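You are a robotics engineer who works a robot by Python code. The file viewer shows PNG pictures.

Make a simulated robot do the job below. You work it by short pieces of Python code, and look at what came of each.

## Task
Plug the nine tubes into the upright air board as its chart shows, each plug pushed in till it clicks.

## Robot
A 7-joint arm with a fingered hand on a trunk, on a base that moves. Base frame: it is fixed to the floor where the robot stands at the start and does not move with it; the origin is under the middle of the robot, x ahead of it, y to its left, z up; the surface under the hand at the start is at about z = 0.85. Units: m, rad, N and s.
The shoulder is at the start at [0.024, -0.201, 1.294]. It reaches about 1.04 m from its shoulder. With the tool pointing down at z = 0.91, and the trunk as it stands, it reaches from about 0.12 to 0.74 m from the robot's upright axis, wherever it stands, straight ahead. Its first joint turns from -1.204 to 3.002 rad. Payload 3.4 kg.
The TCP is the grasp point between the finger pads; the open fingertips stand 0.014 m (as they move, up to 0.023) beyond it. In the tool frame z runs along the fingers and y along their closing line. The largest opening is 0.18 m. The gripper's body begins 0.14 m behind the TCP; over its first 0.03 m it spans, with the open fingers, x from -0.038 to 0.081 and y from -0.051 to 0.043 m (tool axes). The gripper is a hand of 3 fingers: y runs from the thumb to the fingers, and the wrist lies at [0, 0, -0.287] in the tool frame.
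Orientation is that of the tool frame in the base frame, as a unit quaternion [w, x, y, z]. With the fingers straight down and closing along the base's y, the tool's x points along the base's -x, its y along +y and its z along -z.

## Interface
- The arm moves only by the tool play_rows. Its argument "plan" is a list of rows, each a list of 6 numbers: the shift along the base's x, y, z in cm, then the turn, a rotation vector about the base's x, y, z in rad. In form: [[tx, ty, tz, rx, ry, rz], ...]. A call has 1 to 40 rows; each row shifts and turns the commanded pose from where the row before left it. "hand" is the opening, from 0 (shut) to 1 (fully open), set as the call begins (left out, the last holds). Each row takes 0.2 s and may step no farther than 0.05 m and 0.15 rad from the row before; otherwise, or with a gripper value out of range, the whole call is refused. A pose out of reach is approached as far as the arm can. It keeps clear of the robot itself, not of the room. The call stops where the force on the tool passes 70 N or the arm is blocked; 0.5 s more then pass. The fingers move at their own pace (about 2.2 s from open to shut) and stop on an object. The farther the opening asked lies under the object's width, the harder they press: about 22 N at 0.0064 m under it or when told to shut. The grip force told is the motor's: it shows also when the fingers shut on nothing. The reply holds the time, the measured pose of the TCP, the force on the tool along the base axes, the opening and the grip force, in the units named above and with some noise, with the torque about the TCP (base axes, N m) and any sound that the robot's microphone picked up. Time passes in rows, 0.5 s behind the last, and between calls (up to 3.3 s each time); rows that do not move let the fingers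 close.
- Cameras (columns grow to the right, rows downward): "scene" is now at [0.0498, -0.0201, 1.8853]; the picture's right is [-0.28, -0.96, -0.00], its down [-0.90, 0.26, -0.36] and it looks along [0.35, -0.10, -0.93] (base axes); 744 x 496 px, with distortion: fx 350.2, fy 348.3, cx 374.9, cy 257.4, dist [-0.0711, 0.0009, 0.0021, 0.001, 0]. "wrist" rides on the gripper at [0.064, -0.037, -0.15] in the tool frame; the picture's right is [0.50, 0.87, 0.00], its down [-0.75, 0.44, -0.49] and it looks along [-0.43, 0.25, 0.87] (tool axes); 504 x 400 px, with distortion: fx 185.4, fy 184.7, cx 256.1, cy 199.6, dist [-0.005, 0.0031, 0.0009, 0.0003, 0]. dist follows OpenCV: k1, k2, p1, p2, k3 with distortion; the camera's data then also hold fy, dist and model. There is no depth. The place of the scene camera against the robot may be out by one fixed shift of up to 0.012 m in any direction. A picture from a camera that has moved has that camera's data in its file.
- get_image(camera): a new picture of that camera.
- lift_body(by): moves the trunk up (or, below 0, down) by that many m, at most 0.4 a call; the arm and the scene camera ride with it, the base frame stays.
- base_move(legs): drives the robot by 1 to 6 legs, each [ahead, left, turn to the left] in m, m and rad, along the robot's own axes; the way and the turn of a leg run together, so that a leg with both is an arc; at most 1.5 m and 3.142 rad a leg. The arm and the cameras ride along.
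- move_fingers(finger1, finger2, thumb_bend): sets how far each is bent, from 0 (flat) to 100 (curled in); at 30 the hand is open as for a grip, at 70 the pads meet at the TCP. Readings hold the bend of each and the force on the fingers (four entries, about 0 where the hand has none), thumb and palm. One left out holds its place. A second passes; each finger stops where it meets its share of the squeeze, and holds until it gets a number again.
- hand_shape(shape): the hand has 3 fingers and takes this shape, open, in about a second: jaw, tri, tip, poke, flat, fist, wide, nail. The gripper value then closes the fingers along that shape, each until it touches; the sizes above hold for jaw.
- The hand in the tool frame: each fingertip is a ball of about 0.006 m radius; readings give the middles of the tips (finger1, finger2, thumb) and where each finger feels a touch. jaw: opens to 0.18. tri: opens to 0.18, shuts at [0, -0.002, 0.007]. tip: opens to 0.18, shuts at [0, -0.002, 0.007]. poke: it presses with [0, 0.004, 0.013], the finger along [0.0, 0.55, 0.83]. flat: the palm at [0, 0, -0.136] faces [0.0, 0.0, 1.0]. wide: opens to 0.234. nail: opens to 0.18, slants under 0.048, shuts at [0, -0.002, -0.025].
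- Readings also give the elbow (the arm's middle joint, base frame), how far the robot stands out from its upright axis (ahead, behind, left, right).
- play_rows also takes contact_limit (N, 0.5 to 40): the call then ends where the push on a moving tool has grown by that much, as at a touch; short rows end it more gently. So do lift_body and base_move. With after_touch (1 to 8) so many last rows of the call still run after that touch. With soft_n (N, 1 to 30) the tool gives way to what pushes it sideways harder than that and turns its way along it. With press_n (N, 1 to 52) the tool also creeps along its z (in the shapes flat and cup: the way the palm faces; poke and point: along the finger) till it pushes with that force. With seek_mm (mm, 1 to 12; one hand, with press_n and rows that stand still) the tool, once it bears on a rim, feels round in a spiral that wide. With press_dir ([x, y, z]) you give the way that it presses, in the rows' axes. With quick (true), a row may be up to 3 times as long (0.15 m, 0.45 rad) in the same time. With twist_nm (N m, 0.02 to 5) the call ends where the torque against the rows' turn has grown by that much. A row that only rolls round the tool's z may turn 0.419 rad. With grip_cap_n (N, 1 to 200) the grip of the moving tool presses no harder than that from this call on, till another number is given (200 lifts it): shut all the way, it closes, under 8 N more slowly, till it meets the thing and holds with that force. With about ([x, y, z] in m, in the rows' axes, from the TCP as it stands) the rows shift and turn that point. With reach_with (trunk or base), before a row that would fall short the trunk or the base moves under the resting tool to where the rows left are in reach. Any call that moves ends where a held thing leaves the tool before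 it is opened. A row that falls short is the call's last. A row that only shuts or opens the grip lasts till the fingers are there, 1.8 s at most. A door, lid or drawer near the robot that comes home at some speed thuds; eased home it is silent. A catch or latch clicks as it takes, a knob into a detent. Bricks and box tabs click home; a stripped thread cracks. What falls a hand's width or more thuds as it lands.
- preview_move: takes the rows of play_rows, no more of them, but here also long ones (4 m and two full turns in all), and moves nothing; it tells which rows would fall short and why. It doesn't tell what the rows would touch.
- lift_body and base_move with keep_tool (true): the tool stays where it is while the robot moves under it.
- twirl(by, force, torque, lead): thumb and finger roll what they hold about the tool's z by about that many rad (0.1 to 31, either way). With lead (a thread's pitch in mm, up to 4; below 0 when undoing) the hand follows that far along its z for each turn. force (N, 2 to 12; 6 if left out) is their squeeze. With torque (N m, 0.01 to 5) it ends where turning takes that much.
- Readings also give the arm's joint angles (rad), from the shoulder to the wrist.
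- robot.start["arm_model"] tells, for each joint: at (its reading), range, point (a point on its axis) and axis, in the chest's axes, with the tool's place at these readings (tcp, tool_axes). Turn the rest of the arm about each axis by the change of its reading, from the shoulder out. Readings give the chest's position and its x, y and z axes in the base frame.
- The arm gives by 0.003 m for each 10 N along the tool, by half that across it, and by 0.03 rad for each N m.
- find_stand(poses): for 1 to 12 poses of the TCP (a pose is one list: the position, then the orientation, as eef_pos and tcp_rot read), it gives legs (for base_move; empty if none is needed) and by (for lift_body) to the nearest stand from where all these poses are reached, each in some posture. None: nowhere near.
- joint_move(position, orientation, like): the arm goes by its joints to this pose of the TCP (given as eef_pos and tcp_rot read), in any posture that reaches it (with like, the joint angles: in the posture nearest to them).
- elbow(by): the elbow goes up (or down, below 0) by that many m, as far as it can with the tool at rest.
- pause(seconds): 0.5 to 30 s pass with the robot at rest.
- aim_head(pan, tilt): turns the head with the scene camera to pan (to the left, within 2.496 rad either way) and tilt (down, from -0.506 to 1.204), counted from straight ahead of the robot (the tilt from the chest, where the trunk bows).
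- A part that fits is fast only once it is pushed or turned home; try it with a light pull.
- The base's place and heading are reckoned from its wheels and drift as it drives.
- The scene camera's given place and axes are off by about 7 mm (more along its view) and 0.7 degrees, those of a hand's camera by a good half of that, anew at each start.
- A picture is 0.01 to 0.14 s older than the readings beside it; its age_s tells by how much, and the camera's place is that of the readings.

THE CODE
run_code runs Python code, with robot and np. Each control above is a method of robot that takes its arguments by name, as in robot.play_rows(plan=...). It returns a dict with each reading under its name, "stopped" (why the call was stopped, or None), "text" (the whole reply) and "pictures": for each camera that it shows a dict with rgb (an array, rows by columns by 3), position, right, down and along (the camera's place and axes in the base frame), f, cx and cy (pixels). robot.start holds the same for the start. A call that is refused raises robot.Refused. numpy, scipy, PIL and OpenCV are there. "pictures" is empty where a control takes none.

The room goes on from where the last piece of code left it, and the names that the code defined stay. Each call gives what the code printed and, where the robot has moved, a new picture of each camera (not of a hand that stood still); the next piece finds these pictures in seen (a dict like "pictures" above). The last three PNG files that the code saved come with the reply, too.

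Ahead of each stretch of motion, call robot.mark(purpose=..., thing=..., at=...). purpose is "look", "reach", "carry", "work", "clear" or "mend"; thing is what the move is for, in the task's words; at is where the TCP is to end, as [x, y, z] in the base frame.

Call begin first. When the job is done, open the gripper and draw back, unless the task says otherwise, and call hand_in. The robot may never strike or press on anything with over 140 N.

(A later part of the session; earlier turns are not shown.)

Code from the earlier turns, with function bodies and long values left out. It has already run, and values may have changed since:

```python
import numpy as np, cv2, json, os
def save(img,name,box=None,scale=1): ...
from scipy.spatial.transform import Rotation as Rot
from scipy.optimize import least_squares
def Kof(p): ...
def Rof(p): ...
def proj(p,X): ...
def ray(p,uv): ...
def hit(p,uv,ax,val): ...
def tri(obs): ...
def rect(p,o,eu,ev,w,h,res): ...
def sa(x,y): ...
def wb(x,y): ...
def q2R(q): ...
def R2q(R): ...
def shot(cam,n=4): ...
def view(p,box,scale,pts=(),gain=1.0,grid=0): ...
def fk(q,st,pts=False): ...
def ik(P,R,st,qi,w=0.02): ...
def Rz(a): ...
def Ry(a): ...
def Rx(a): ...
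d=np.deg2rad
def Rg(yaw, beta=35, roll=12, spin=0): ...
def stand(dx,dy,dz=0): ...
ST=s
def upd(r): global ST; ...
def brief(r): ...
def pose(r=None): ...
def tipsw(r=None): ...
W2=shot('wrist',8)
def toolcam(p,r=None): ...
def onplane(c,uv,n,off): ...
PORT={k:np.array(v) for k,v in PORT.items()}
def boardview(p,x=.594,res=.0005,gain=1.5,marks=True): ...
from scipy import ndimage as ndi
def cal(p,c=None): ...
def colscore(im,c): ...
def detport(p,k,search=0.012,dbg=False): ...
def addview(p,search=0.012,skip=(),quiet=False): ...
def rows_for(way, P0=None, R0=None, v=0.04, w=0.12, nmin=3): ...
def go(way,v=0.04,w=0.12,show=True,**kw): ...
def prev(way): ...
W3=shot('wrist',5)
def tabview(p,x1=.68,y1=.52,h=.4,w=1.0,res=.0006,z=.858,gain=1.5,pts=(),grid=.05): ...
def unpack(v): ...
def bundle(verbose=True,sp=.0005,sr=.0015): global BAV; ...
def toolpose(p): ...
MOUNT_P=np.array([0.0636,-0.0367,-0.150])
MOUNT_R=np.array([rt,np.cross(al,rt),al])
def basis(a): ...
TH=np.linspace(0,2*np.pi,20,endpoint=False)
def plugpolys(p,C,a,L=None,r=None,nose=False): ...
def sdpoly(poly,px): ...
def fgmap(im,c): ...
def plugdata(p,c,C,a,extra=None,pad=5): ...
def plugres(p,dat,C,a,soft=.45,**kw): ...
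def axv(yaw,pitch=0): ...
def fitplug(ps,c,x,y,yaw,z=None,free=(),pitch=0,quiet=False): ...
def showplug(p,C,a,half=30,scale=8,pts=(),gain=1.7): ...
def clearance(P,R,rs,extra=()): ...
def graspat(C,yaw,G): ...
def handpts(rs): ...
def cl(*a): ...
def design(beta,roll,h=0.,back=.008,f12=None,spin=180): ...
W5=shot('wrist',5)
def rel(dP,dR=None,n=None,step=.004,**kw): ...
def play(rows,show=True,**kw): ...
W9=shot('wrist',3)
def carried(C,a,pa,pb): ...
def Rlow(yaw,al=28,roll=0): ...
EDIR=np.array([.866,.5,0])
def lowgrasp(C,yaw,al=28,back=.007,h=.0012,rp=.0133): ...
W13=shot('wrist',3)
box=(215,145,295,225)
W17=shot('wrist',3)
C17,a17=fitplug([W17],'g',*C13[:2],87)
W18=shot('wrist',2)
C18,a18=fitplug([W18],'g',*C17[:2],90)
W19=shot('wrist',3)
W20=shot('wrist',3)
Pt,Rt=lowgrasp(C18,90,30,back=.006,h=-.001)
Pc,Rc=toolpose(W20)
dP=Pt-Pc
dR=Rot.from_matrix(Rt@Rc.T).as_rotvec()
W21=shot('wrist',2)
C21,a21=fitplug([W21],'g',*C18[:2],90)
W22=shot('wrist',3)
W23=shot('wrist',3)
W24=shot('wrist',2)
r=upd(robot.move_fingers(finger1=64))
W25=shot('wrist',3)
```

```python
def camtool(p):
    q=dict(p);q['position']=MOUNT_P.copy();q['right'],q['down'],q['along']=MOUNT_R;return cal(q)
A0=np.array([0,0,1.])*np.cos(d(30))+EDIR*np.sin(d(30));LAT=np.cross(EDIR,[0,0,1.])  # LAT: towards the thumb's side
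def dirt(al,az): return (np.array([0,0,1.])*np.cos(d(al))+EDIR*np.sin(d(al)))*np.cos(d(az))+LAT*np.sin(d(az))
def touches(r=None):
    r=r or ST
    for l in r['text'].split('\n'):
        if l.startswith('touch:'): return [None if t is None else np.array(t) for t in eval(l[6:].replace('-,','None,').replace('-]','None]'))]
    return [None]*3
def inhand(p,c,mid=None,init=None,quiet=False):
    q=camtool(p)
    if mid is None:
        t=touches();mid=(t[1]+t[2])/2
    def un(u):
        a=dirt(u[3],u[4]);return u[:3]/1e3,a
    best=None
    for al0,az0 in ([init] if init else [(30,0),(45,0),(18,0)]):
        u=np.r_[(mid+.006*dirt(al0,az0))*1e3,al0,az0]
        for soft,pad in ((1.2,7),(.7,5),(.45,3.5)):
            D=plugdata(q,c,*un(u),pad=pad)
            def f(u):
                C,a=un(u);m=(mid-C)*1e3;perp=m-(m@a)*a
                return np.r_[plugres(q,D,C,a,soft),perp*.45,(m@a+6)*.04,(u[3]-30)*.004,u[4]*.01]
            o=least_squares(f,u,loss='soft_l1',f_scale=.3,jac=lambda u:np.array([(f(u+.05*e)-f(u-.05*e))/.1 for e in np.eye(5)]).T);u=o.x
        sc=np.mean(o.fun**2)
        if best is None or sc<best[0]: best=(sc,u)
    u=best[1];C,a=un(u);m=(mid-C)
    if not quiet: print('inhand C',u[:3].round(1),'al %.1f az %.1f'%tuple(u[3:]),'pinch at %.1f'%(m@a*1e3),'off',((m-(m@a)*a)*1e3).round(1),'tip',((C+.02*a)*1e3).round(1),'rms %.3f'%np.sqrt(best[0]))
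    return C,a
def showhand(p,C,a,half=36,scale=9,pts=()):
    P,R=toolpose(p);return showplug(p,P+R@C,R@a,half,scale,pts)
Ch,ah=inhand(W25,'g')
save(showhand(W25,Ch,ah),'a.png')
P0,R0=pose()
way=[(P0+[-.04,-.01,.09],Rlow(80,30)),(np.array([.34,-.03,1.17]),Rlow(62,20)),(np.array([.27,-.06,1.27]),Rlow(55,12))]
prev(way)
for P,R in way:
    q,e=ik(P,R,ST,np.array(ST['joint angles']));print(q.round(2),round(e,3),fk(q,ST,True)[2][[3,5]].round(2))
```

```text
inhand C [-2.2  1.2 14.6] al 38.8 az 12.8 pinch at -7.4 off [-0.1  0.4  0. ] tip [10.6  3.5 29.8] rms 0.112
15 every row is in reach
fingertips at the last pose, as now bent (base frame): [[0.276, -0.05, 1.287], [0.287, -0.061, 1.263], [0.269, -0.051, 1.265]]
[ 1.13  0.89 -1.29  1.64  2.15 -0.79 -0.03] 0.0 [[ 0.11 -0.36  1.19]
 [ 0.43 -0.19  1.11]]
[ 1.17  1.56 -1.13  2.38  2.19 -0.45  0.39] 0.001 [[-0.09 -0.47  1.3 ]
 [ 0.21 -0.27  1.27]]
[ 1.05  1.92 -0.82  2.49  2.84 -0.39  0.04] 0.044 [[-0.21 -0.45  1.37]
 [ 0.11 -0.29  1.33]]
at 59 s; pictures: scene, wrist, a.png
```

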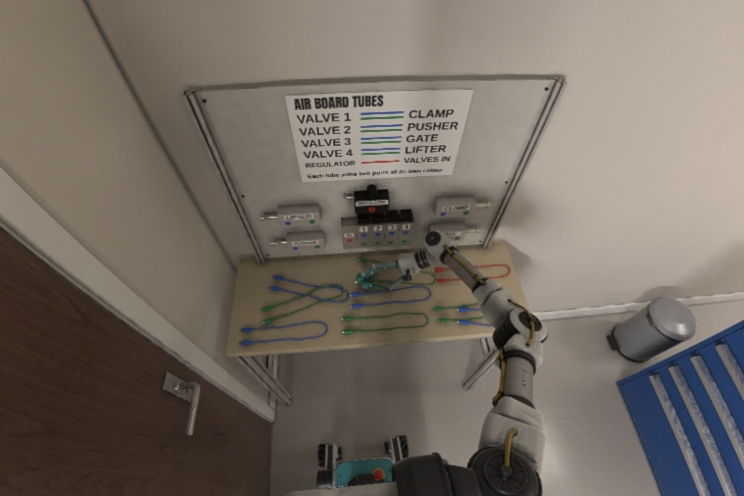

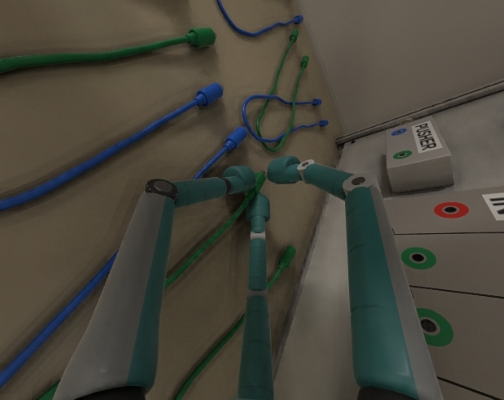

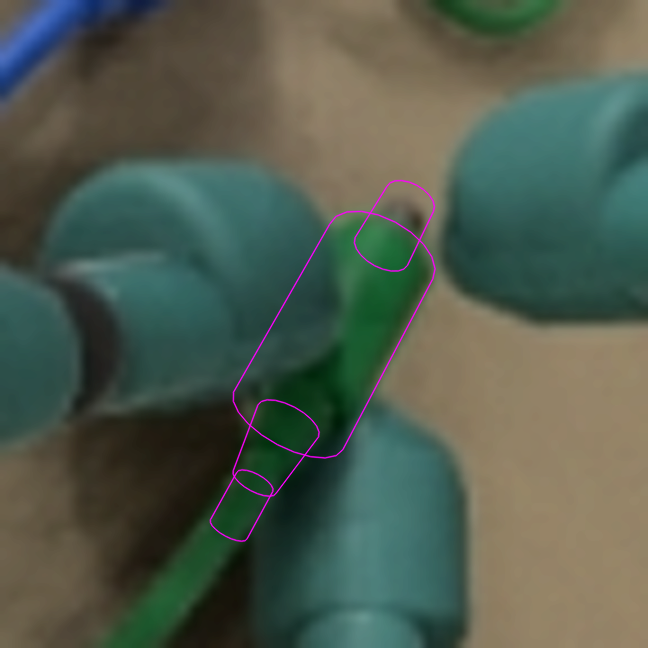

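```python
SH=dict(L=24.,r=6.5,cf=.6,cr=1.,r0=3.6,r1=2.5,lr=8.,rt=2.1)
def plugpolys(p,C,a,L=None,r=None,nose=False,sh=None):
    h=sh or SH;a,u,v=basis(a);ring=np.outer(np.cos(TH),u)+np.outer(np.sin(TH),v);l=h['L']/2
    parts=[[(l,h['r']-h['cf']),(l-h['cf'],h['r']),(-l+h['cr'],h['r']),(-l,h['r']-h['cr'])],[(-l,h['r0']),(-l-h['lr'],h['r1'])],[(-l-h['lr'],h['rt']),(-l-h['lr']-4,h['rt'])]]
    if nose: parts.append([(l,3.2),(l+6,3.2),(l+7.5,2.),(l+8,.8)])
    out=[]
    for pt in parts:
        uv=proj(p,np.vstack([C+s0*1e-3*a+r0*1e-3*ring for s0,r0 in pt]))
        hh=cv2.convexHull(uv.astype(np.float32),returnPoints=False).ravel();out.append(uv[hh])
    return out
def plugdata(p,c,C,a,extra=None,pad=5,behind=None):
    F,Wt=fgmap(p['rgb'],c)
    if behind is not None: Wt=Wt|behind
    pl=plugpolys(p,C,a);al=np.vstack(pl);H,W_=F.shape
    x0,y0=np.maximum(np.floor(al.min(0)-pad-1),0).astype(int);x1,y1=np.minimum(np.ceil(al.max(0)+pad+1),[W_-1,H-1]).astype(int)
    yy,xx=np.mgrid[y0:y1+1,x0:x1+1];px=np.c_[xx.ravel(),yy.ravel()].astype(float)
    near=np.minimum(sdpoly(pl[0],px),sdpoly(pl[1],px))<pad
    e=proj(p,np.array([C-.021*a,C-.019*a]));near&=((px-e[0])@(e[1]-e[0]))>0
    k=Wt[yy,xx].ravel()&near
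    return px[k],F[yy,xx].ravel()[k]
sets=[]
for c,x,y,yaw,ws in [('g',.379,.138,91,[W2,W3,W9,W13,W18]),('b',.423,.105,93,[W2,W3,W5,W9,W13,W18])]:
    for w in ws:
        C,a=fitplug([w],c,x,y,yaw);sets.append((cal(w),c,C,a))
for col in 'gb':
    ss=[t for t in sets if t[1]==col];D=[plugdata(*t,pad=3.5) for t in ss];names=list(SH)
    def f(u):
        sh=dict(zip(names,u[:8]));out=[]
        for i,(t,dd) in enumerate(zip(ss,D)):
            w=u[8+3*i:11+3*i];out.append(plugres(t[0],dd,t[2]+[w[0]/1e3,w[1]/1e3,0],Rz(d(w[2]))@t[3],sh=sh))
        return np.r_[np.concatenate(out),(u[:8]-np.array(list(SH.values())))*.2]
    u=np.r_[list(SH.values()),np.zeros(3*len(ss))]
    o=least_squares(f,u,loss='soft_l1',f_scale=.3,jac=lambda u:np.array([(f(u+.05*e)-f(u-.05*e))/.1 for e in np.eye(len(u))]).T,max_nfev=12)
    print(col,dict(zip(names,o.x[:8].round(2))),np.sqrt(np.mean(o.fun**2)))
F,Wt=fgmap(W25['rgb'],'g');x0,y0,x1,y1=box
save(np.hstack([view(W25,box,7,[],1.8),cv2.resize(np.dstack([F*255,F*255,(~Wt)*160]).astype(np.uint8)[y0:y1,x0:x1],None,fx=7,fy=7,interpolation=cv2.INTER_NEAREST)]),'a.png')
```

```text
plug {'x': 378.7, 'y': 136.8, 'yaw': 91.2} rms 0.099 219
plug {'x': 379.2, 'y': 138.2, 'yaw': 90.6} rms 0.093 592
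plug {'x': 378.7, 'y': 139.8, 'yaw': 91.0} rms 0.089 1238
plug {'x': 378.5, 'y': 138.5, 'yaw': 91.0} rms 0.059 814
plug {'x': 379.1, 'y': 136.4, 'yaw': 91.3} rms 0.069 847
plug {'x': 422.6, 'y': 104.8, 'yaw': 93.8} rms 0.109 212
plug {'x': 423.2, 'y': 105.4, 'yaw': 93.1} rms 0.115 489
plug {'x': 422.6, 'y': 106.4, 'yaw': 92.9} rms 0.126 1683
plug {'x': 422.8, 'y': 106.7, 'yaw': 93.3} rms 0.123 1005
plug {'x': 422.4, 'y': 105.6, 'yaw': 93.3} rms 0.08 756
plug {'x': 422.9, 'y': 103.7, 'yaw': 93.6} rms 0.074 792
g {'L': np.float64(25.36), 'r': np.float64(6.43), 'cf': np.float64(1.46), 'cr': np.float64(1.06), 'r0': np.float64(4.15), 'r1': np.float64(2.73), 'lr': np.float64(7.63), 'rt': np.float64(2.02)} 0.06927652676202932
b {'L': np.float64(25.32), 'r': np.float64(6.64), 'cf': np.float64(1.33), 'cr': np.float64(1.4), 'r0': np.float64(4.4), 'r1': np.float64(2.75), 'lr': np.float64(7.94), 'rt': np.float64(2.26)} 0.08138136535050848
at 59 s; pictures: a.png
```

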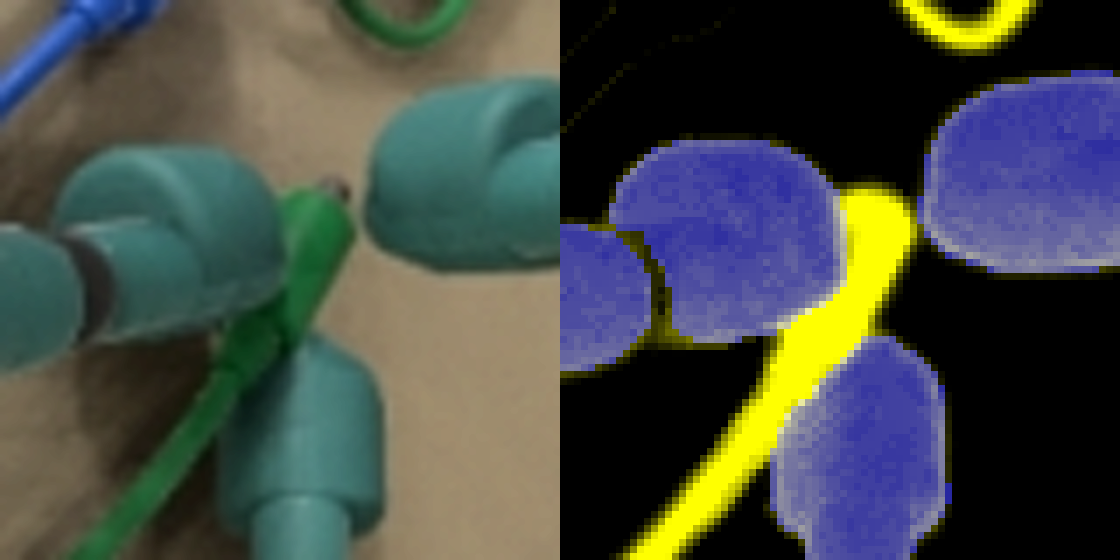

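```python
SH=dict(L=25.2,r=6.5,cf=1.4,cr=1.2,r0=4.25,r1=2.75,lr=7.8,rt=2.1)
def fgmap(im,c):
    f=im.astype(float)+4;r,g,b=f[...,0],f[...,1],f[...,2]
    teal=(g/r>1.25)&(b/g>.76)&(b/g<1.16)
    if c=='g': s_=np.minimum(((g-r)/g+.08)/.52,((g-b)/g-.22)/.24)
    elif c=='b': s_=((b-np.maximum(r,g))/b+.13)/.62
    else: s_=((r-np.maximum(g,b))/r-.14)/.50
    teal=ndi.binary_opening(teal,np.ones((3,3)))
    return np.clip(s_,0,1),~ndi.binary_dilation(teal,iterations=1)
YY,XX=np.mgrid[:400,:504]
def inhand(p,c,mid=None,s0=-6.,quiet=False,al0=30):
    q=camtool(p)
    if mid is None:
        t=touches();mid=(t[1]+t[2])/2
    tp=proj(q,np.array(ST['fingertips']))
    dist=[np.hypot(XX-t[0],YY-t[1]) for t in tp];behind=(dist[1]+3<dist[2])&(dist[1]+3<dist[0])&(YY>tp[1][1]-9)
    def un(u): return u[:3]/1e3,dirt(u[3],u[4])
    best=None
    for al_,az_ in [(al0,0),(al0+15,0),(al0-12,0)]:
        u=np.r_[(mid-s0*1e-3*dirt(al_,az_))*1e3,al_,az_]
        for soft,pad in ((1.2,7),(.7,5),(.45,3.5)):
            D=plugdata(q,c,*un(u),pad=pad,behind=behind)
            def f(u):
                C,a=un(u);m=(mid-C)*1e3;perp=m-(m@a)*a
                return np.r_[plugres(q,D,C,a,soft),perp*.4,(m@a-s0)*.12,(u[3]-al0)*.006,u[4]*.02]
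            o=least_squares(f,u,loss='soft_l1',f_scale=.3,jac=lambda u:np.array([(f(u+.05*e)-f(u-.05*e))/.1 for e in np.eye(5)]).T);u=o.x
        sc=np.mean(o.fun**2)
        if best is None or sc<best[0]: best=(sc,u)
    u=best[1];C,a=un(u);m=(mid-C)
    if not quiet: print('inhand C',u[:3].round(1),'al %.1f az %.1f'%tuple(u[3:]),'pinch at %.1f'%(m@a*1e3),'off',((m-(m@a)*a)*1e3).round(1),'tip',((C+.0205*a)*1e3).round(1),'rms %.3f'%np.sqrt(best[0]))
    return C,a
Ch,ah=inhand(W25,'g');C2,a2=inhand(W24,'g')
save(np.hstack([showhand(W25,Ch,ah),showplug(W21,*fitplug([W21],'g',*C21[:2],92),36,9)]),'a.png')
```

```text
inhand C [-2.9  1.9 18.7] al 26.9 az 4.4 pinch at -10.6 off [ 0.4  0.5 -0.3] tip [ 6.   5.1 36.9] rms 0.148
inhand C [-2.7  1.9 19.3] al 25.5 az 3.8 pinch at -11.2 off [ 0.2  0.7 -0.2] tip [ 5.6  5.1 37.8] rms 0.143
plug {'x': 508.8, 'y': 79.2, 'yaw': 91.5} rms 0.189 555
at 59 s; pictures: a.png
```

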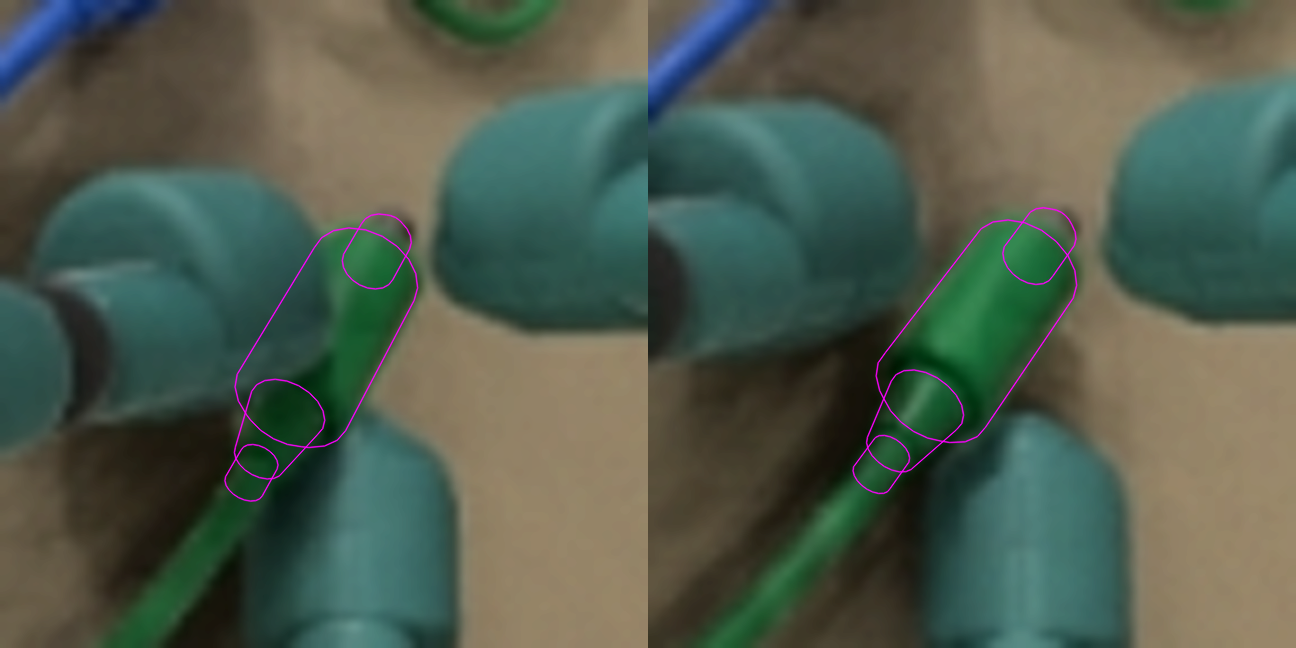

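```python
P0,R0=pose()
way=[(P0+[-.035,-.008,.09],Rlow(84,26)),(np.array([.275,-.01,1.325]),Rlow(72,0))]
prev(way)
robot.mark(purpose='carry',thing='green tube',at=[.275,-.01,1.325])
r=go(way,v=.035)
W26=shot('wrist',3);Ch,ah=inhand(W26,'g');S4=shot('scene',3)
save(showhand(W26,Ch,ah),'a.png');save(tabview(cal(S4),.68,.55,.42,1.1,.0008),'b.png')
```

```text
15 every row is in reach
fingertips at the last pose, as now bent (base frame): [[0.276, -0.003, 1.344], [0.292, -0.005, 1.32], [0.272, -0.001, 1.322]]
{'t': 64.9, 'stopped': None, 'eef_pos': [0.274, -0.0105, 1.326], 'ft_force': [0.0, -0.5, -0.7], 'moment': [-0.02, 0.0, -0.03], 'finger_gap': 0.0078, 'grip_force': 5.9, 'bend': [64.0, 65.0, 70.0], 'finger forces': [0.0, 6.4, 0.1, 0.0, 6.1, 0.0], 'fingertips': [[0.0169, 0.009, 0.0063], [-0.012, 0.0085, 0.0103], [-0.0002, -0.0056, 0.0071]], 'joint angles': [-0.244, 1.37, 0.627, 2.382, 2.66, -0.632, 0.19]}
  >> touch: [-, [-0.012, 0.0055, 0.0103], [-0.0032, -0.0037, 0.0075]]
  >> joints allow a turn about the tool's z of: [2.967, -3.84]
  err mm [-1.  -0.5  1. ] deg [-0.02  0.07 -0.12]
inhand C [-3.   2.1 19.2] al 28.8 az -0.5 pinch at -11.2 off [-0.   1.6 -0.5] tip [ 5.5  7.2 37.1] rms 0.188
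at 69 s; pictures: scene, wrist, a.png, b.png
```

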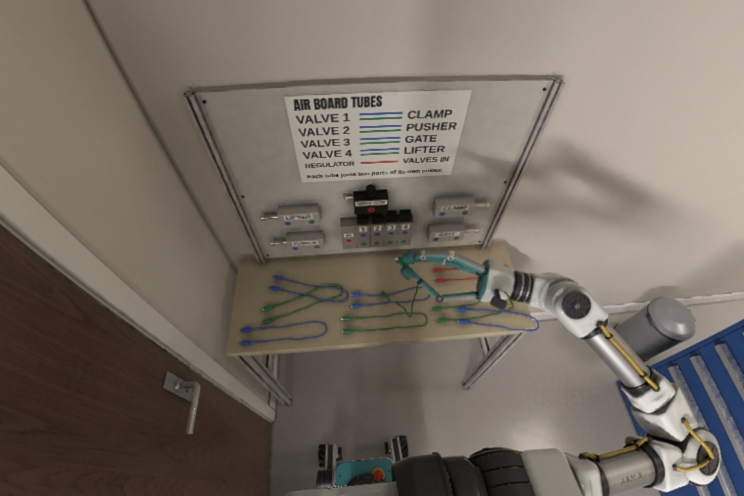

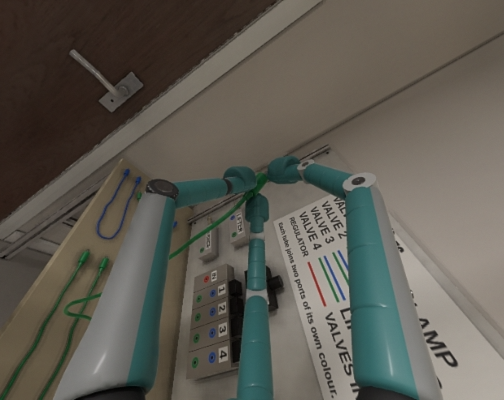

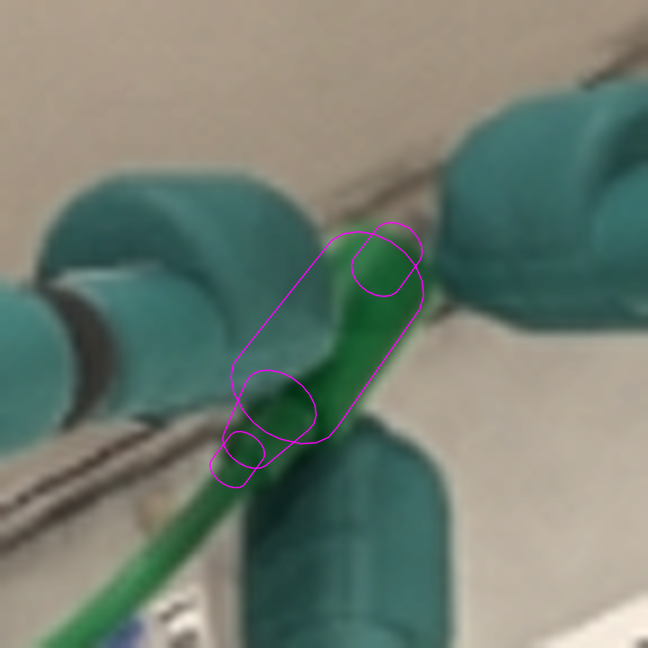

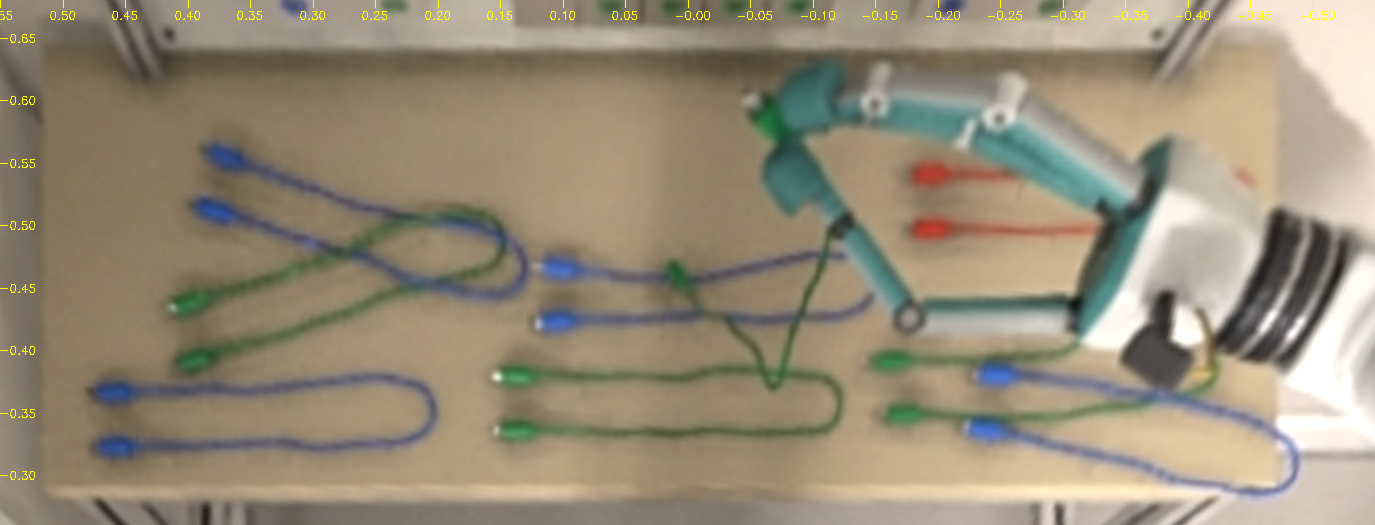

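```python
EX=np.array([1.,0,0]);TIPL=.0205
def align(a,b):
    v=np.cross(a,b);s_=np.linalg.norm(v)
    return np.eye(3) if s_<1e-9 else Rot.from_rotvec(v/s_*np.arctan2(s_,a@b)).as_matrix()
def inspose(k,Ch,ah,gap,roll=0,R=None):
    if R is None:
        R=Rlow(0,30,roll);R=align(R@ah,EX)@R
    return PORT[k]-gap*EX-R@(Ch+TIPL*ah),R
ah=dirt(28,2)
P,R=inspose('Gg',Ch,ah,.02);print(P,cl(*inspose('Gg',Ch,ah,-.008),[.019,.014,.007]))
way=[(P+[-.05,.02,.04],Rz(d(8))@R),(P,R)]
prev(way)
robot.mark(purpose='carry',thing='green tube plug to GATE',at=P.tolist())
r=go(way,v=.035)
W27=shot('wrist',3);addview(W27,.008);Ch,ah=inhand(W27,'g');S5=shot('scene',3)
save(showhand(W27,Ch,ah,45,9,[PORT['Gg']]),'a.png');save(tabview(cal(S5),.68,.55,.42,1.1,.0008),'b.png')
```

```text
[ 0.533  -0.2444  0.9867] G 6.4 #0
15 every row is in reach
fingertips at the last pose, as now bent (base frame): [[0.549, -0.243, 0.999], [0.538, -0.259, 0.974], [0.538, -0.239, 0.979]]
{'t': 77.3, 'stopped': None, 'eef_pos': [0.5351, -0.2415, 0.9862], 'ft_force': [-0.3, -0.1, -0.8], 'moment': [0.02, 0.04, -0.05], 'finger_gap': 0.0065, 'grip_force': 5.6, 'bend': [64.0, 65.0, 71.0], 'finger forces': [0.0, 5.1, 0.0, 0.1, 5.4, 0.0], 'fingertips': [[0.0169, 0.009, 0.0063], [-0.0151, 0.0063, 0.0101], [-0.0005, -0.0043, 0.0068]], 'joint angles': [0.176, 0.764, -0.333, 1.998, 0.14, -0.915, 1.784]}
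  >> touch: [-, [-0.0121, 0.0038, 0.0105], [-0.0035, -0.0026, 0.0089]]
  >> joints allow a turn about the tool's z of: [2.618, -6.109]
  err mm [ 2.1  2.9 -0.5] deg [ 0.16 -0.07 -0.07]
  Cg [-1.3 -1. ] 9.3 0.04;  Gb [-0.9 -2.1] 9.4 0.08;
inhand C [-3.8  1.6 17.2] al 39.5 az -8.5 pinch at -8.1 off [-0.2  2.5 -1.4] tip [ 5.8 10.7 32.8] rms 0.220
at 77 s; pictures: scene, wrist, a.png, b.png
```

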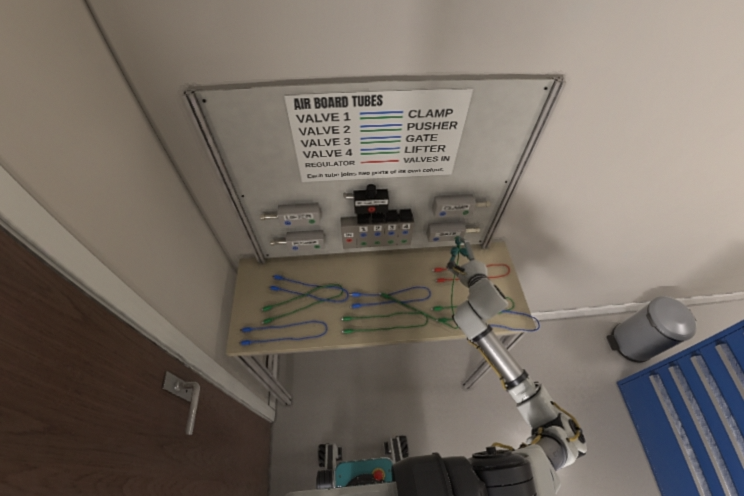

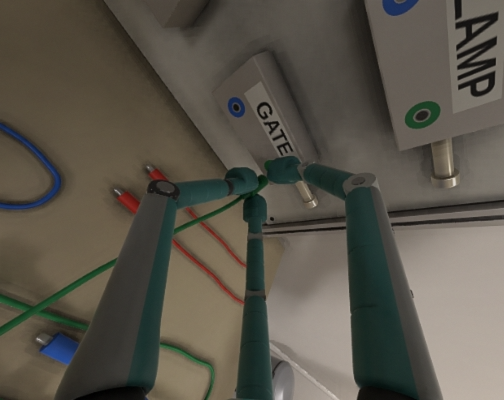

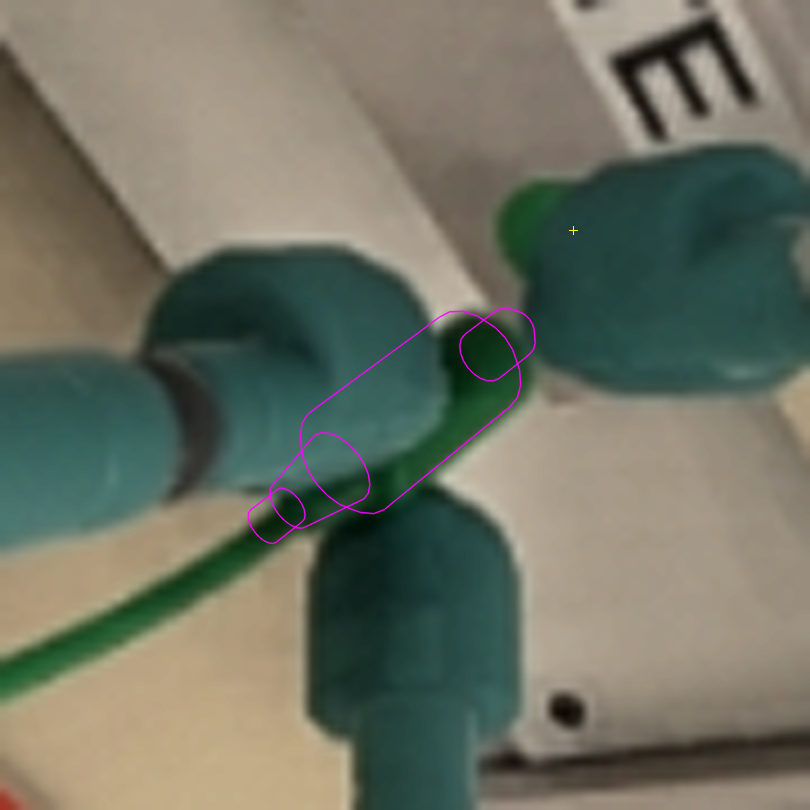

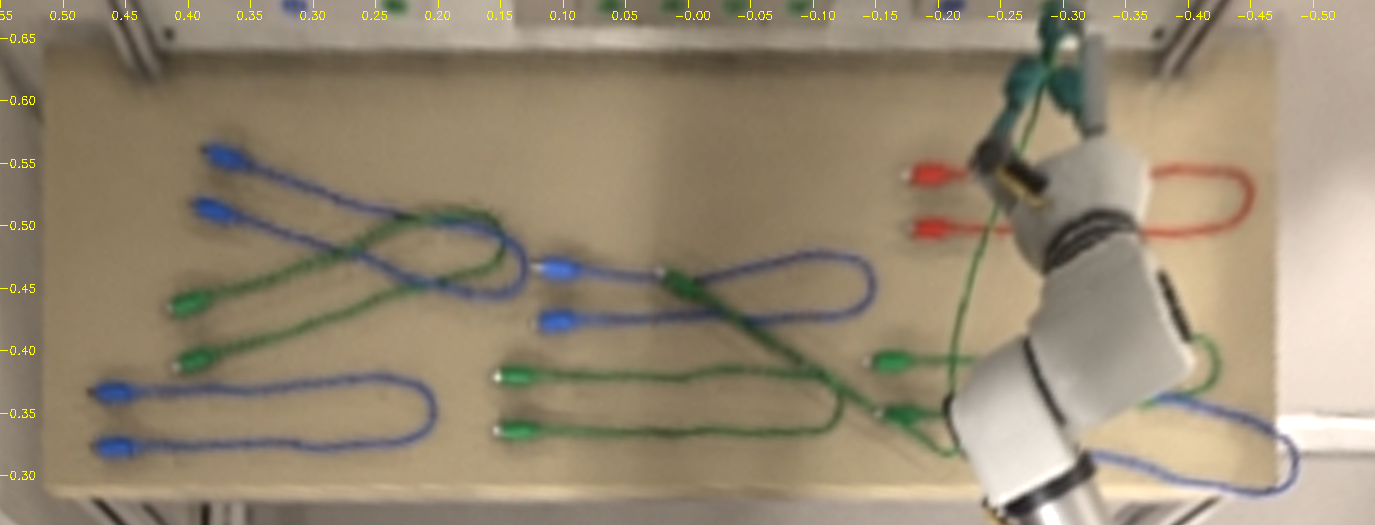

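```python
def samp(im,pts): return np.stack([ndi.map_coordinates(im[...,k],[pts[...,1],pts[...,0]],order=1,mode='nearest') for k in range(3)],-1)
def edges(q,c,C,a,occ=None,w=3.0):
    pl=plugpolys(q,C,a);im=q['rgb'].astype(float);out=[]
    e=proj(q,np.array([C-.0215*a,C-.0195*a]))
    for i in (0,1):
        poly=pl[i];cen=poly.mean(0);seg=np.roll(poly,-1,0)-poly;L=np.linalg.norm(seg,axis=1);cum=np.r_[0,np.cumsum(L)]
        for s_ in np.arange(0,cum[-1],1.0):
            j=min(np.searchsorted(cum,s_,'right')-1,len(L)-1);pt=poly[j]+seg[j]*(s_-cum[j])/max(L[j],1e-9);n=np.array([seg[j,1],-seg[j,0]])/max(L[j],1e-9)
            if n@(pt-cen)<0: n=-n
            if min(sdpoly(pl[k],(pt+n*1.0)[None])[0] for k in range(3) if k!=i)<.6: continue
            if (pt-e[0])@(e[1]-e[0])<0: continue
            t=np.arange(-w-2,w+2.01,.25);pr=samp(im,pt+t[:,None]*n);sc=fgmap1(pr,c)
            k=np.where((sc[:-1]>=.5)&(sc[1:]<.5)&(np.abs(t[:-1])<=w))[0]
            if len(k)==0: continue
            k=k[np.abs(t[k]).argmin()];t0=t[k]+.3
            tt=np.arange(-1.75,1.76,.25);pr=samp(im,pt+(t0+tt)[:,None]*n);Fg=pr[:2].mean(0);Bg=pr[-2:].mean(0)
            if fgmap1(Fg,c)<.6 or fgmap1(Bg,c)>.4 or np.linalg.norm(Fg-Bg)<14: continue
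            o=np.round(pt+(t0+2.2)*n).astype(int)
            if not(0<=o[0]<im.shape[1] and 0<=o[1]<im.shape[0]): continue
            if occ is not None and occ[o[1],o[0]]: continue
            al=np.clip((pr-Bg)@(Fg-Bg)/((Fg-Bg)@(Fg-Bg)),-.2,1.2)
            out.append((i,*(pt+(t0-1.875+al.sum()*.25)*n)))
    return np.array(out).reshape(-1,3)
def fgmap1(px,c):
    f=np.asarray(px,float)+4;r,g,b=f[...,0],f[...,1],f[...,2]
    if c=='g': return np.minimum(((g-r)/g+.08)/.52,((g-b)/g-.20)/.24)
    if c=='b': return ((b-np.maximum(r,g))/b+.13)/.62
    return ((r-np.maximum(g,b))/r-.14)/.50
def edgeres(q,E,C,a):
    pl=plugpolys(q,C,a);return np.where(E[:,0]==0,sdpoly(pl[0],E[:,1:]),sdpoly(pl[1],E[:,1:]))
def njac(f,h=.05): return lambda u:np.array([(f(u+h*e)-f(u-h*e))/(2*h) for e in np.eye(len(u))]).T
# shape from edges on clean table views
for col in 'gb':
    ss=[t for t in sets if t[1]==col][1:];Es=[edges(t[0],col,t[2],t[3],~fgmap(t[0]['rgb'],col)[1]) for t in ss];names=list(SH);SH0=dict(SH)
    def f(u):
        SH.update(zip(names,u[:8]));out=[]
        for i,(t,E) in enumerate(zip(ss,Es)):
            w=u[8+3*i:11+3*i];out.append(edgeres(t[0],E,t[2]+[w[0]/1e3,w[1]/1e3,0],Rz(d(w[2]))@t[3]))
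        return np.r_[np.concatenate(out),(u[:8]-np.array(list(SH0.values())))*.3]
    o=least_squares(f,np.r_[list(SH0.values()),np.zeros(3*len(ss))],loss='soft_l1',f_scale=.3,jac=njac(f),max_nfev=12)
    print(col,dict(zip(names,o.x[:8].round(2).tolist())),np.sqrt(np.mean(o.fun**2)),[len(E) for E in Es]);SH.update(SH0)
```

```text
g {'L': 25.16, 'r': 6.22, 'cf': -0.0, 'cr': 1.69, 'r0': 3.24, 'r1': 2.47, 'lr': 6.98, 'rt': 2.1} 0.31535942476384504 [48, 68, 79, 78]
b {'L': 24.85, 'r': 6.61, 'cf': 0.77, 'cr': 1.45, 'r0': 4.3, 'r1': 2.85, 'lr': 7.55, 'rt': 2.1} 0.22480570635207384 [64, 130, 99, 78, 79]
at 77 s; pictures: none, as the robot has not moved
```

```python
SH.update(L=25.,r=6.5,cf=.7,cr=1.4,r0=4.1,r1=2.7,lr=7.5)
inhand0=inhand
LASTE=None
def inhand(p,c,mid=None,s0=-8.,quiet=False,al0=30,ss=.12):
    global LASTE
    q=camtool(p)
    if mid is None:
        t=touches();mid=(t[1]+t[2])/2
    C,a=inhand0(p,c,mid,s0,True,al0)
    tp=proj(q,np.array(ST['fingertips']))
    dist=[np.hypot(XX-t[0],YY-t[1]) for t in tp];behind=(dist[1]+3<dist[2])&(dist[1]+3<dist[0])&(YY>tp[1][1]-9)
    occ=~(fgmap(q['rgb'],c)[1]|behind)
    u=np.r_[C*1e3,np.rad2deg(np.arctan2(a@EDIR,a[2])),np.rad2deg(np.arcsin(a@LAT))]
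    def un(u): return u[:3]/1e3,dirt(u[3],u[4])
    for it in range(3):
        E=edges(q,c,*un(u),occ)
        def f(u):
            C,a=un(u);m=(mid-C)*1e3;perp=m-(m@a)*a
            return np.r_[edgeres(q,E,C,a),perp*.35,(m@a-s0)*ss*2,(u[3]-al0)*.02,u[4]*.03]
        o=least_squares(f,u,loss='soft_l1',f_scale=.4,jac=njac(f));u=o.x
    C,a=un(u);m=mid-C;LASTE=E
    if not quiet: print('inhand C',u[:3].round(1),'al %.1f az %.1f'%tuple(u[3:]),'pinch at %.1f'%(m@a*1e3),'off',((m-(m@a)*a)*1e3).round(1),'tip',((C+TIPL*a)*1e3).round(1),'rms %.2f n %d'%(np.sqrt(np.mean(o.fun[:len(E)]**2)),len(E)))
    return C,a
def showhand(p,C,a,half=36,scale=9,pts=()):
    P,R=toolpose(p);im=showplug(p,P+R@C,R@a,half,scale,pts)
    uv=proj(cal(p),P+R@C);o=np.array([int(uv[0]-half),int(uv[1]-half)])
    if LASTE is not None:
        for e in LASTE: cv2.circle(im,tuple(np.round((e[1:]-o+.5)*scale-.5).astype(int).tolist()),1,(255,255,255),-1)
    return im
bundle()
Ch,ah=inhand(W27,'g')
save(showhand(W27,Ch,ah,36,12,[PORT['Gg']]),'a.png')
for k in ('Cg','Gb'): print(k,(detport(cal(W27),k,.006)[1]-PORT[k])*1e3)
P,R=toolpose(W27);print('tip',P+R@(Ch+TIPL*ah),'axis',R@ah,PORT['Gg'])
```

```text
cal [  1.6437   2.2005   1.1397 -14.3783   3.9725  -6.1182] sd [0.9462 0.8549 1.1884 2.5789 2.6464 3.51   0.915  4.3186 0.4255 0.9991] plane [ 0.5904  0.0029 -0.0001 -0.    ]
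rms px 0.061979028796522236 view corr max [0.4329 0.4997 0.3201 0.9441 0.5078 0.4344]
{'Lb': [0.5912, 0.2913, 1.1046], 'Lg': [0.591, 0.2193, 1.1047], 'Pb': [0.5912, 0.2913, 0.9751], 'Pg': [0.591, 0.2195, 0.9751], 'Cb': [0.5899, -0.1772, 1.1044], 'Cg': [0.5897, -0.2493, 1.1044], 'Gb': [0.5899, -0.1774, 0.9746], 'Gg': [0.5897, -0.2493, 0.9746], 'Rr': [0.5905, 0.0404, 1.1428], 'Ir': [0.5907, 0.1128, 0.9991], '1b': [0.5905, 0.0659, 1.0228], '1g': [0.5905, 0.066, 0.9755], '2b': [0.5904, 0.021, 1.0228], '2g': [0.5904, 0.021, 0.9752], '3b': [0.5903, -0.024, 1.0228], '3g': [0.5903, -0.0238, 0.9749], '4b': [0.5901, -0.069, 1.0228], '4g': [0.5901, -0.0689, 0.9749]}
inhand C [-4.   2.3 17.7] al 37.2 az -10.3 pinch at -8.6 off [-0.1  2.2 -1.2] tip [ 4.7 11.5 33.8] rms 0.32 n 28
Cg [ 0.     -0.6154 -0.3074]
Gb [ 0.     -0.5632 -0.6771]
tip [ 0.5682 -0.2494  0.977 ] axis [ 0.9644 -0.2121  0.1578] [ 0.5897 -0.2493  0.9746]
at 77 s; pictures: a.png
```

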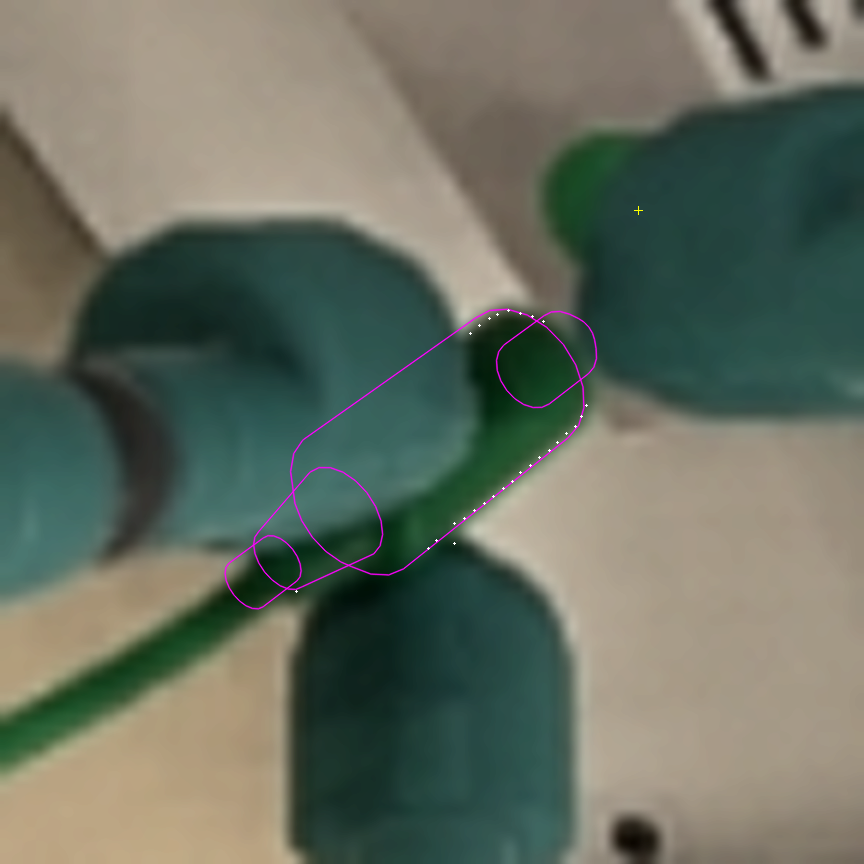

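```python
Pc,Rc=toolpose(W27);Rt=align(Rc@ah,EX)@Rc
Pt,_=inspose('Gg',Ch,ah,.006,R=Rt);Pt=Pt+[0,-.0005,-.0005]
dP=Pt-Pc;dR=Rot.from_matrix(Rt@Rc.T).as_rotvec();print(dP,dR)
robot.mark(purpose='work',thing='green tube plug into GATE',at=(Pt+[.014,0,0]).tolist())
r=play(rel(dP,dR,n=4))
W28=shot('wrist',2);Ch,ah=inhand(W28,'g',al0=35)
Pc,Rc=toolpose(W28);tip=Pc+Rc@(Ch+TIPL*ah);off=np.mean([detport(cal(W28),k,.006)[1]-PORT[k] for k in ('Gb',)],0)
e=PORT['Gg']+off-tip;print('to go',e*1e3,'axis',Rc@ah,'off',off*1e3)
r=play(rel([.001,e[1],e[2]],n=1)+rel([e[0]+.006,0,0],step=.002),contact_limit=3)
W29=shot('wrist',2);C2,a2=inhand(W29,'g',al0=35);Pc,Rc=toolpose(W29);print('tip-port',(Pc+Rc@(C2+TIPL*a2)-PORT['Gg'])*1e3,Rc@a2)
save(showhand(W29,C2,a2,36,12,[PORT['Gg']]),'a.png')
```

```text
[ 0.0159 -0.0077  0.0026] [-0.      0.1597  0.2147]
{'t': 78.7, 'stopped': None, 'eef_pos': [0.5504, -0.2513, 0.9874], 'ft_force': [-0.3, 0.0, -0.3], 'moment': [-0.02, 0.03, -0.01], 'finger_gap': 0.0065, 'grip_force': 5.5, 'bend': [64.0, 65.0, 71.0], 'finger forces': [0.0, 5.1, 0.0, 0.1, 5.3, 0.1], 'fingertips': [[0.0169, 0.009, 0.0063], [-0.0151, 0.0063, 0.0101], [-0.0005, -0.0043, 0.0068]], 'joint angles': [0.372, 0.974, -0.435, 1.922, 0.679, -0.888, 1.511]}
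  >> touch: [-, [-0.013, 0.0043, 0.0109], [-0.0037, -0.0033, 0.0102]]
  >> joints allow a turn about the tool's z of: [3.142, -5.76]
inhand C [-4.7  2.7 19.4] al 33.6 az -10.9 pinch at -9.6 off [ 0.  2. -1.] tip [ 3.  11.7 36.2] rms 0.42 n 33
to go [4.7628 2.5661 1.8145] axis [ 0.998  -0.0081 -0.0624] off [ 0.     -0.7548  0.4951]
{'t': 80.5, 'stopped': "stopped in row 6: the force on the tool changed by as much as was asked; the commanded pose now lies on the row's line, as far along as the tool got", 'eef_pos': [0.5568, -0.2471, 0.9896], 'ft_force': [-0.4, 0.5, 0.0], 'moment': [0.0, -0.02, 0.01], 'finger_gap': 0.0069, 'grip_force': 5.5, 'bend': [64.0, 65.0, 71.0], 'finger forces': [0.0, 5.5, 0.1, 0.1, 5.8, 0.0], 'fingertips': [[0.0169, 0.009, 0.0063], [-0.0149, 0.006, 0.0095], [-0.0005, -0.0043, 0.0068]], 'joint angles': [0.401, 0.956, -0.445, 1.906, 0.681, -0.901, 1.503]}
  >> touch: [-, [-0.0128, 0.0034, 0.011], [-0.0051, -0.0044, 0.0113]]
  >> joints allow a turn about the tool's z of: [3.142, -5.76]
  >> stopped in row 6: the force on the tool changed by as much as was asked; the commanded pose now lies on the row's line, as far along as the tool got
inhand C [-5.1  1.3 18. ] al 41.1 az -9.7 pinch at -7.8 off [-0.2  1.9 -1.1] tip [ 4.7 10.9 33.2] rms 0.85 n 28
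tip-port [-0.8566  1.9061  1.7562] [0.9978 0.0125 0.0647]
at 81 s; pictures: scene, wrist, a.png
```

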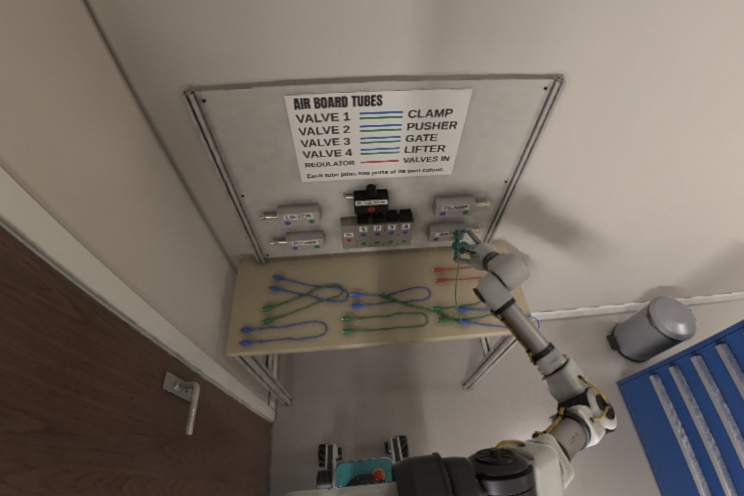

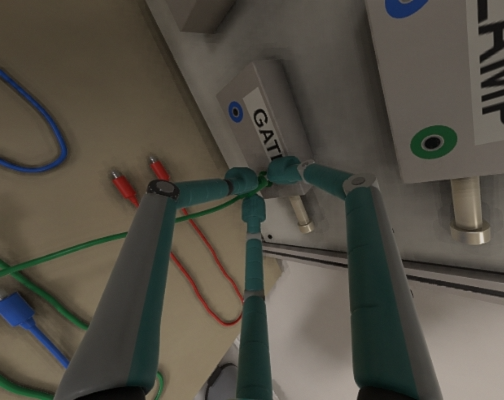

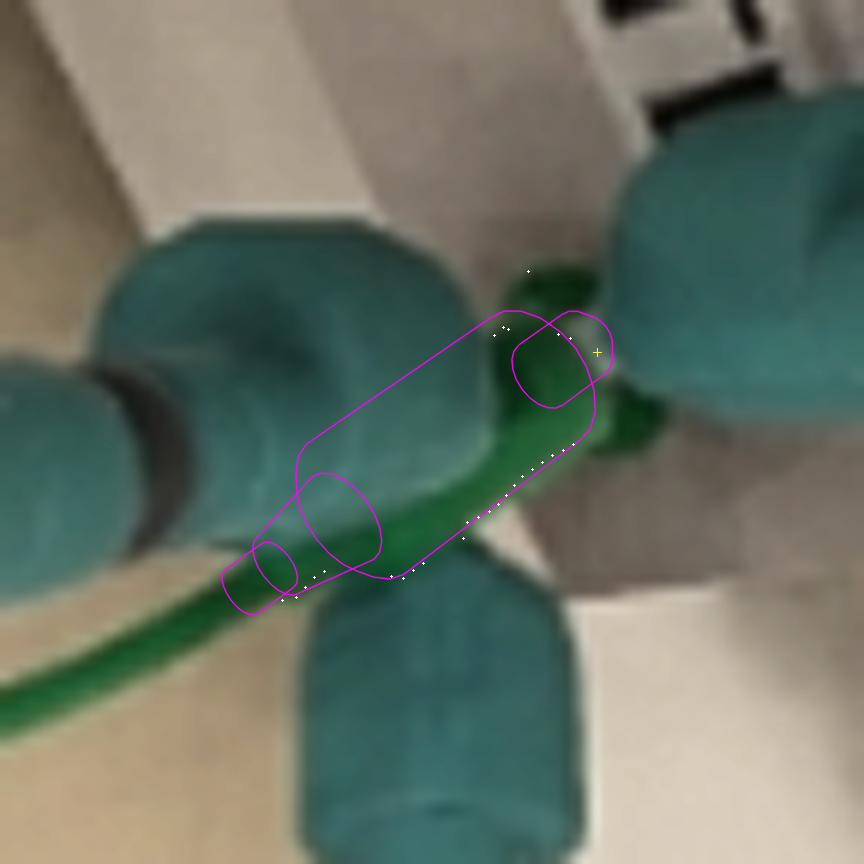

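```python
ws=[W29]
for i in range(2):
    r=play(rel([.003,0,0],n=2)+[[0]*6]*3);ws.append(shot('wrist',2));print(toolpose(ws[-1])[0])
box=(225,150,295,210)
save(np.hstack([view(cal(w),box,8,[PORT['Gg']],1.8) for w in ws]),'a.png')
```

```text
{'t': 81.7, 'stopped': None, 'eef_pos': [0.5576, -0.2495, 0.9913], 'ft_force': [-3.8, 0.2, -0.6], 'moment': [0.0, -0.02, 0.0], 'finger_gap': 0.0069, 'grip_force': 5.4, 'bend': [64.0, 65.0, 71.0], 'finger forces': [0.0, 5.1, 0.0, 0.1, 5.8, 0.1], 'fingertips': [[0.0169, 0.009, 0.0063], [-0.0149, 0.006, 0.0095], [0.0, -0.0044, 0.0069]], 'joint angles': [0.407, 0.956, -0.449, 1.902, 0.684, -0.904, 1.499]}
  >> mean force: [-3.69, 0.33, -0.5]
  >> touch: [-, [-0.0135, 0.0027, 0.0106], [-0.0044, -0.0052, 0.0129]]
  >> joints allow a turn about the tool's z of: [3.142, -5.76]
[ 0.5595 -0.2468  0.9913]
{'t': 83.0, 'stopped': 'stopped in row 5: the held thing left the tool; the commanded pose is now the measured one', 'eef_pos': [0.561, -0.2483, 0.9916], 'ft_force': [-0.2, -0.2, 0.7], 'moment': [0.02, 0.0, -0.01], 'finger_gap': 0.0082, 'grip_force': 0.1, 'bend': [64.0, 69.0, 70.0], 'finger forces': [0.0, 0.1, 0.0, 0.1, 0.1, 0.0], 'fingertips': [[0.0177, 0.0097, 0.0077], [-0.0097, -0.0002, 0.008], [0.0, -0.0065, 0.0072]], 'joint angles': [0.417, 0.949, -0.452, 1.892, 0.684, -0.904, 1.494]}
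  >> mean force: [-1.29, 0.42, 0.24]
  >> joints allow a turn about the tool's z of: [3.142, -5.76]
  >> heard: thud
  >> stopped in row 5: the held thing left the tool; the commanded pose is now the measured one
[ 0.5621 -0.2479  0.9907]
at 83 s; pictures: scene, wrist, a.png
```

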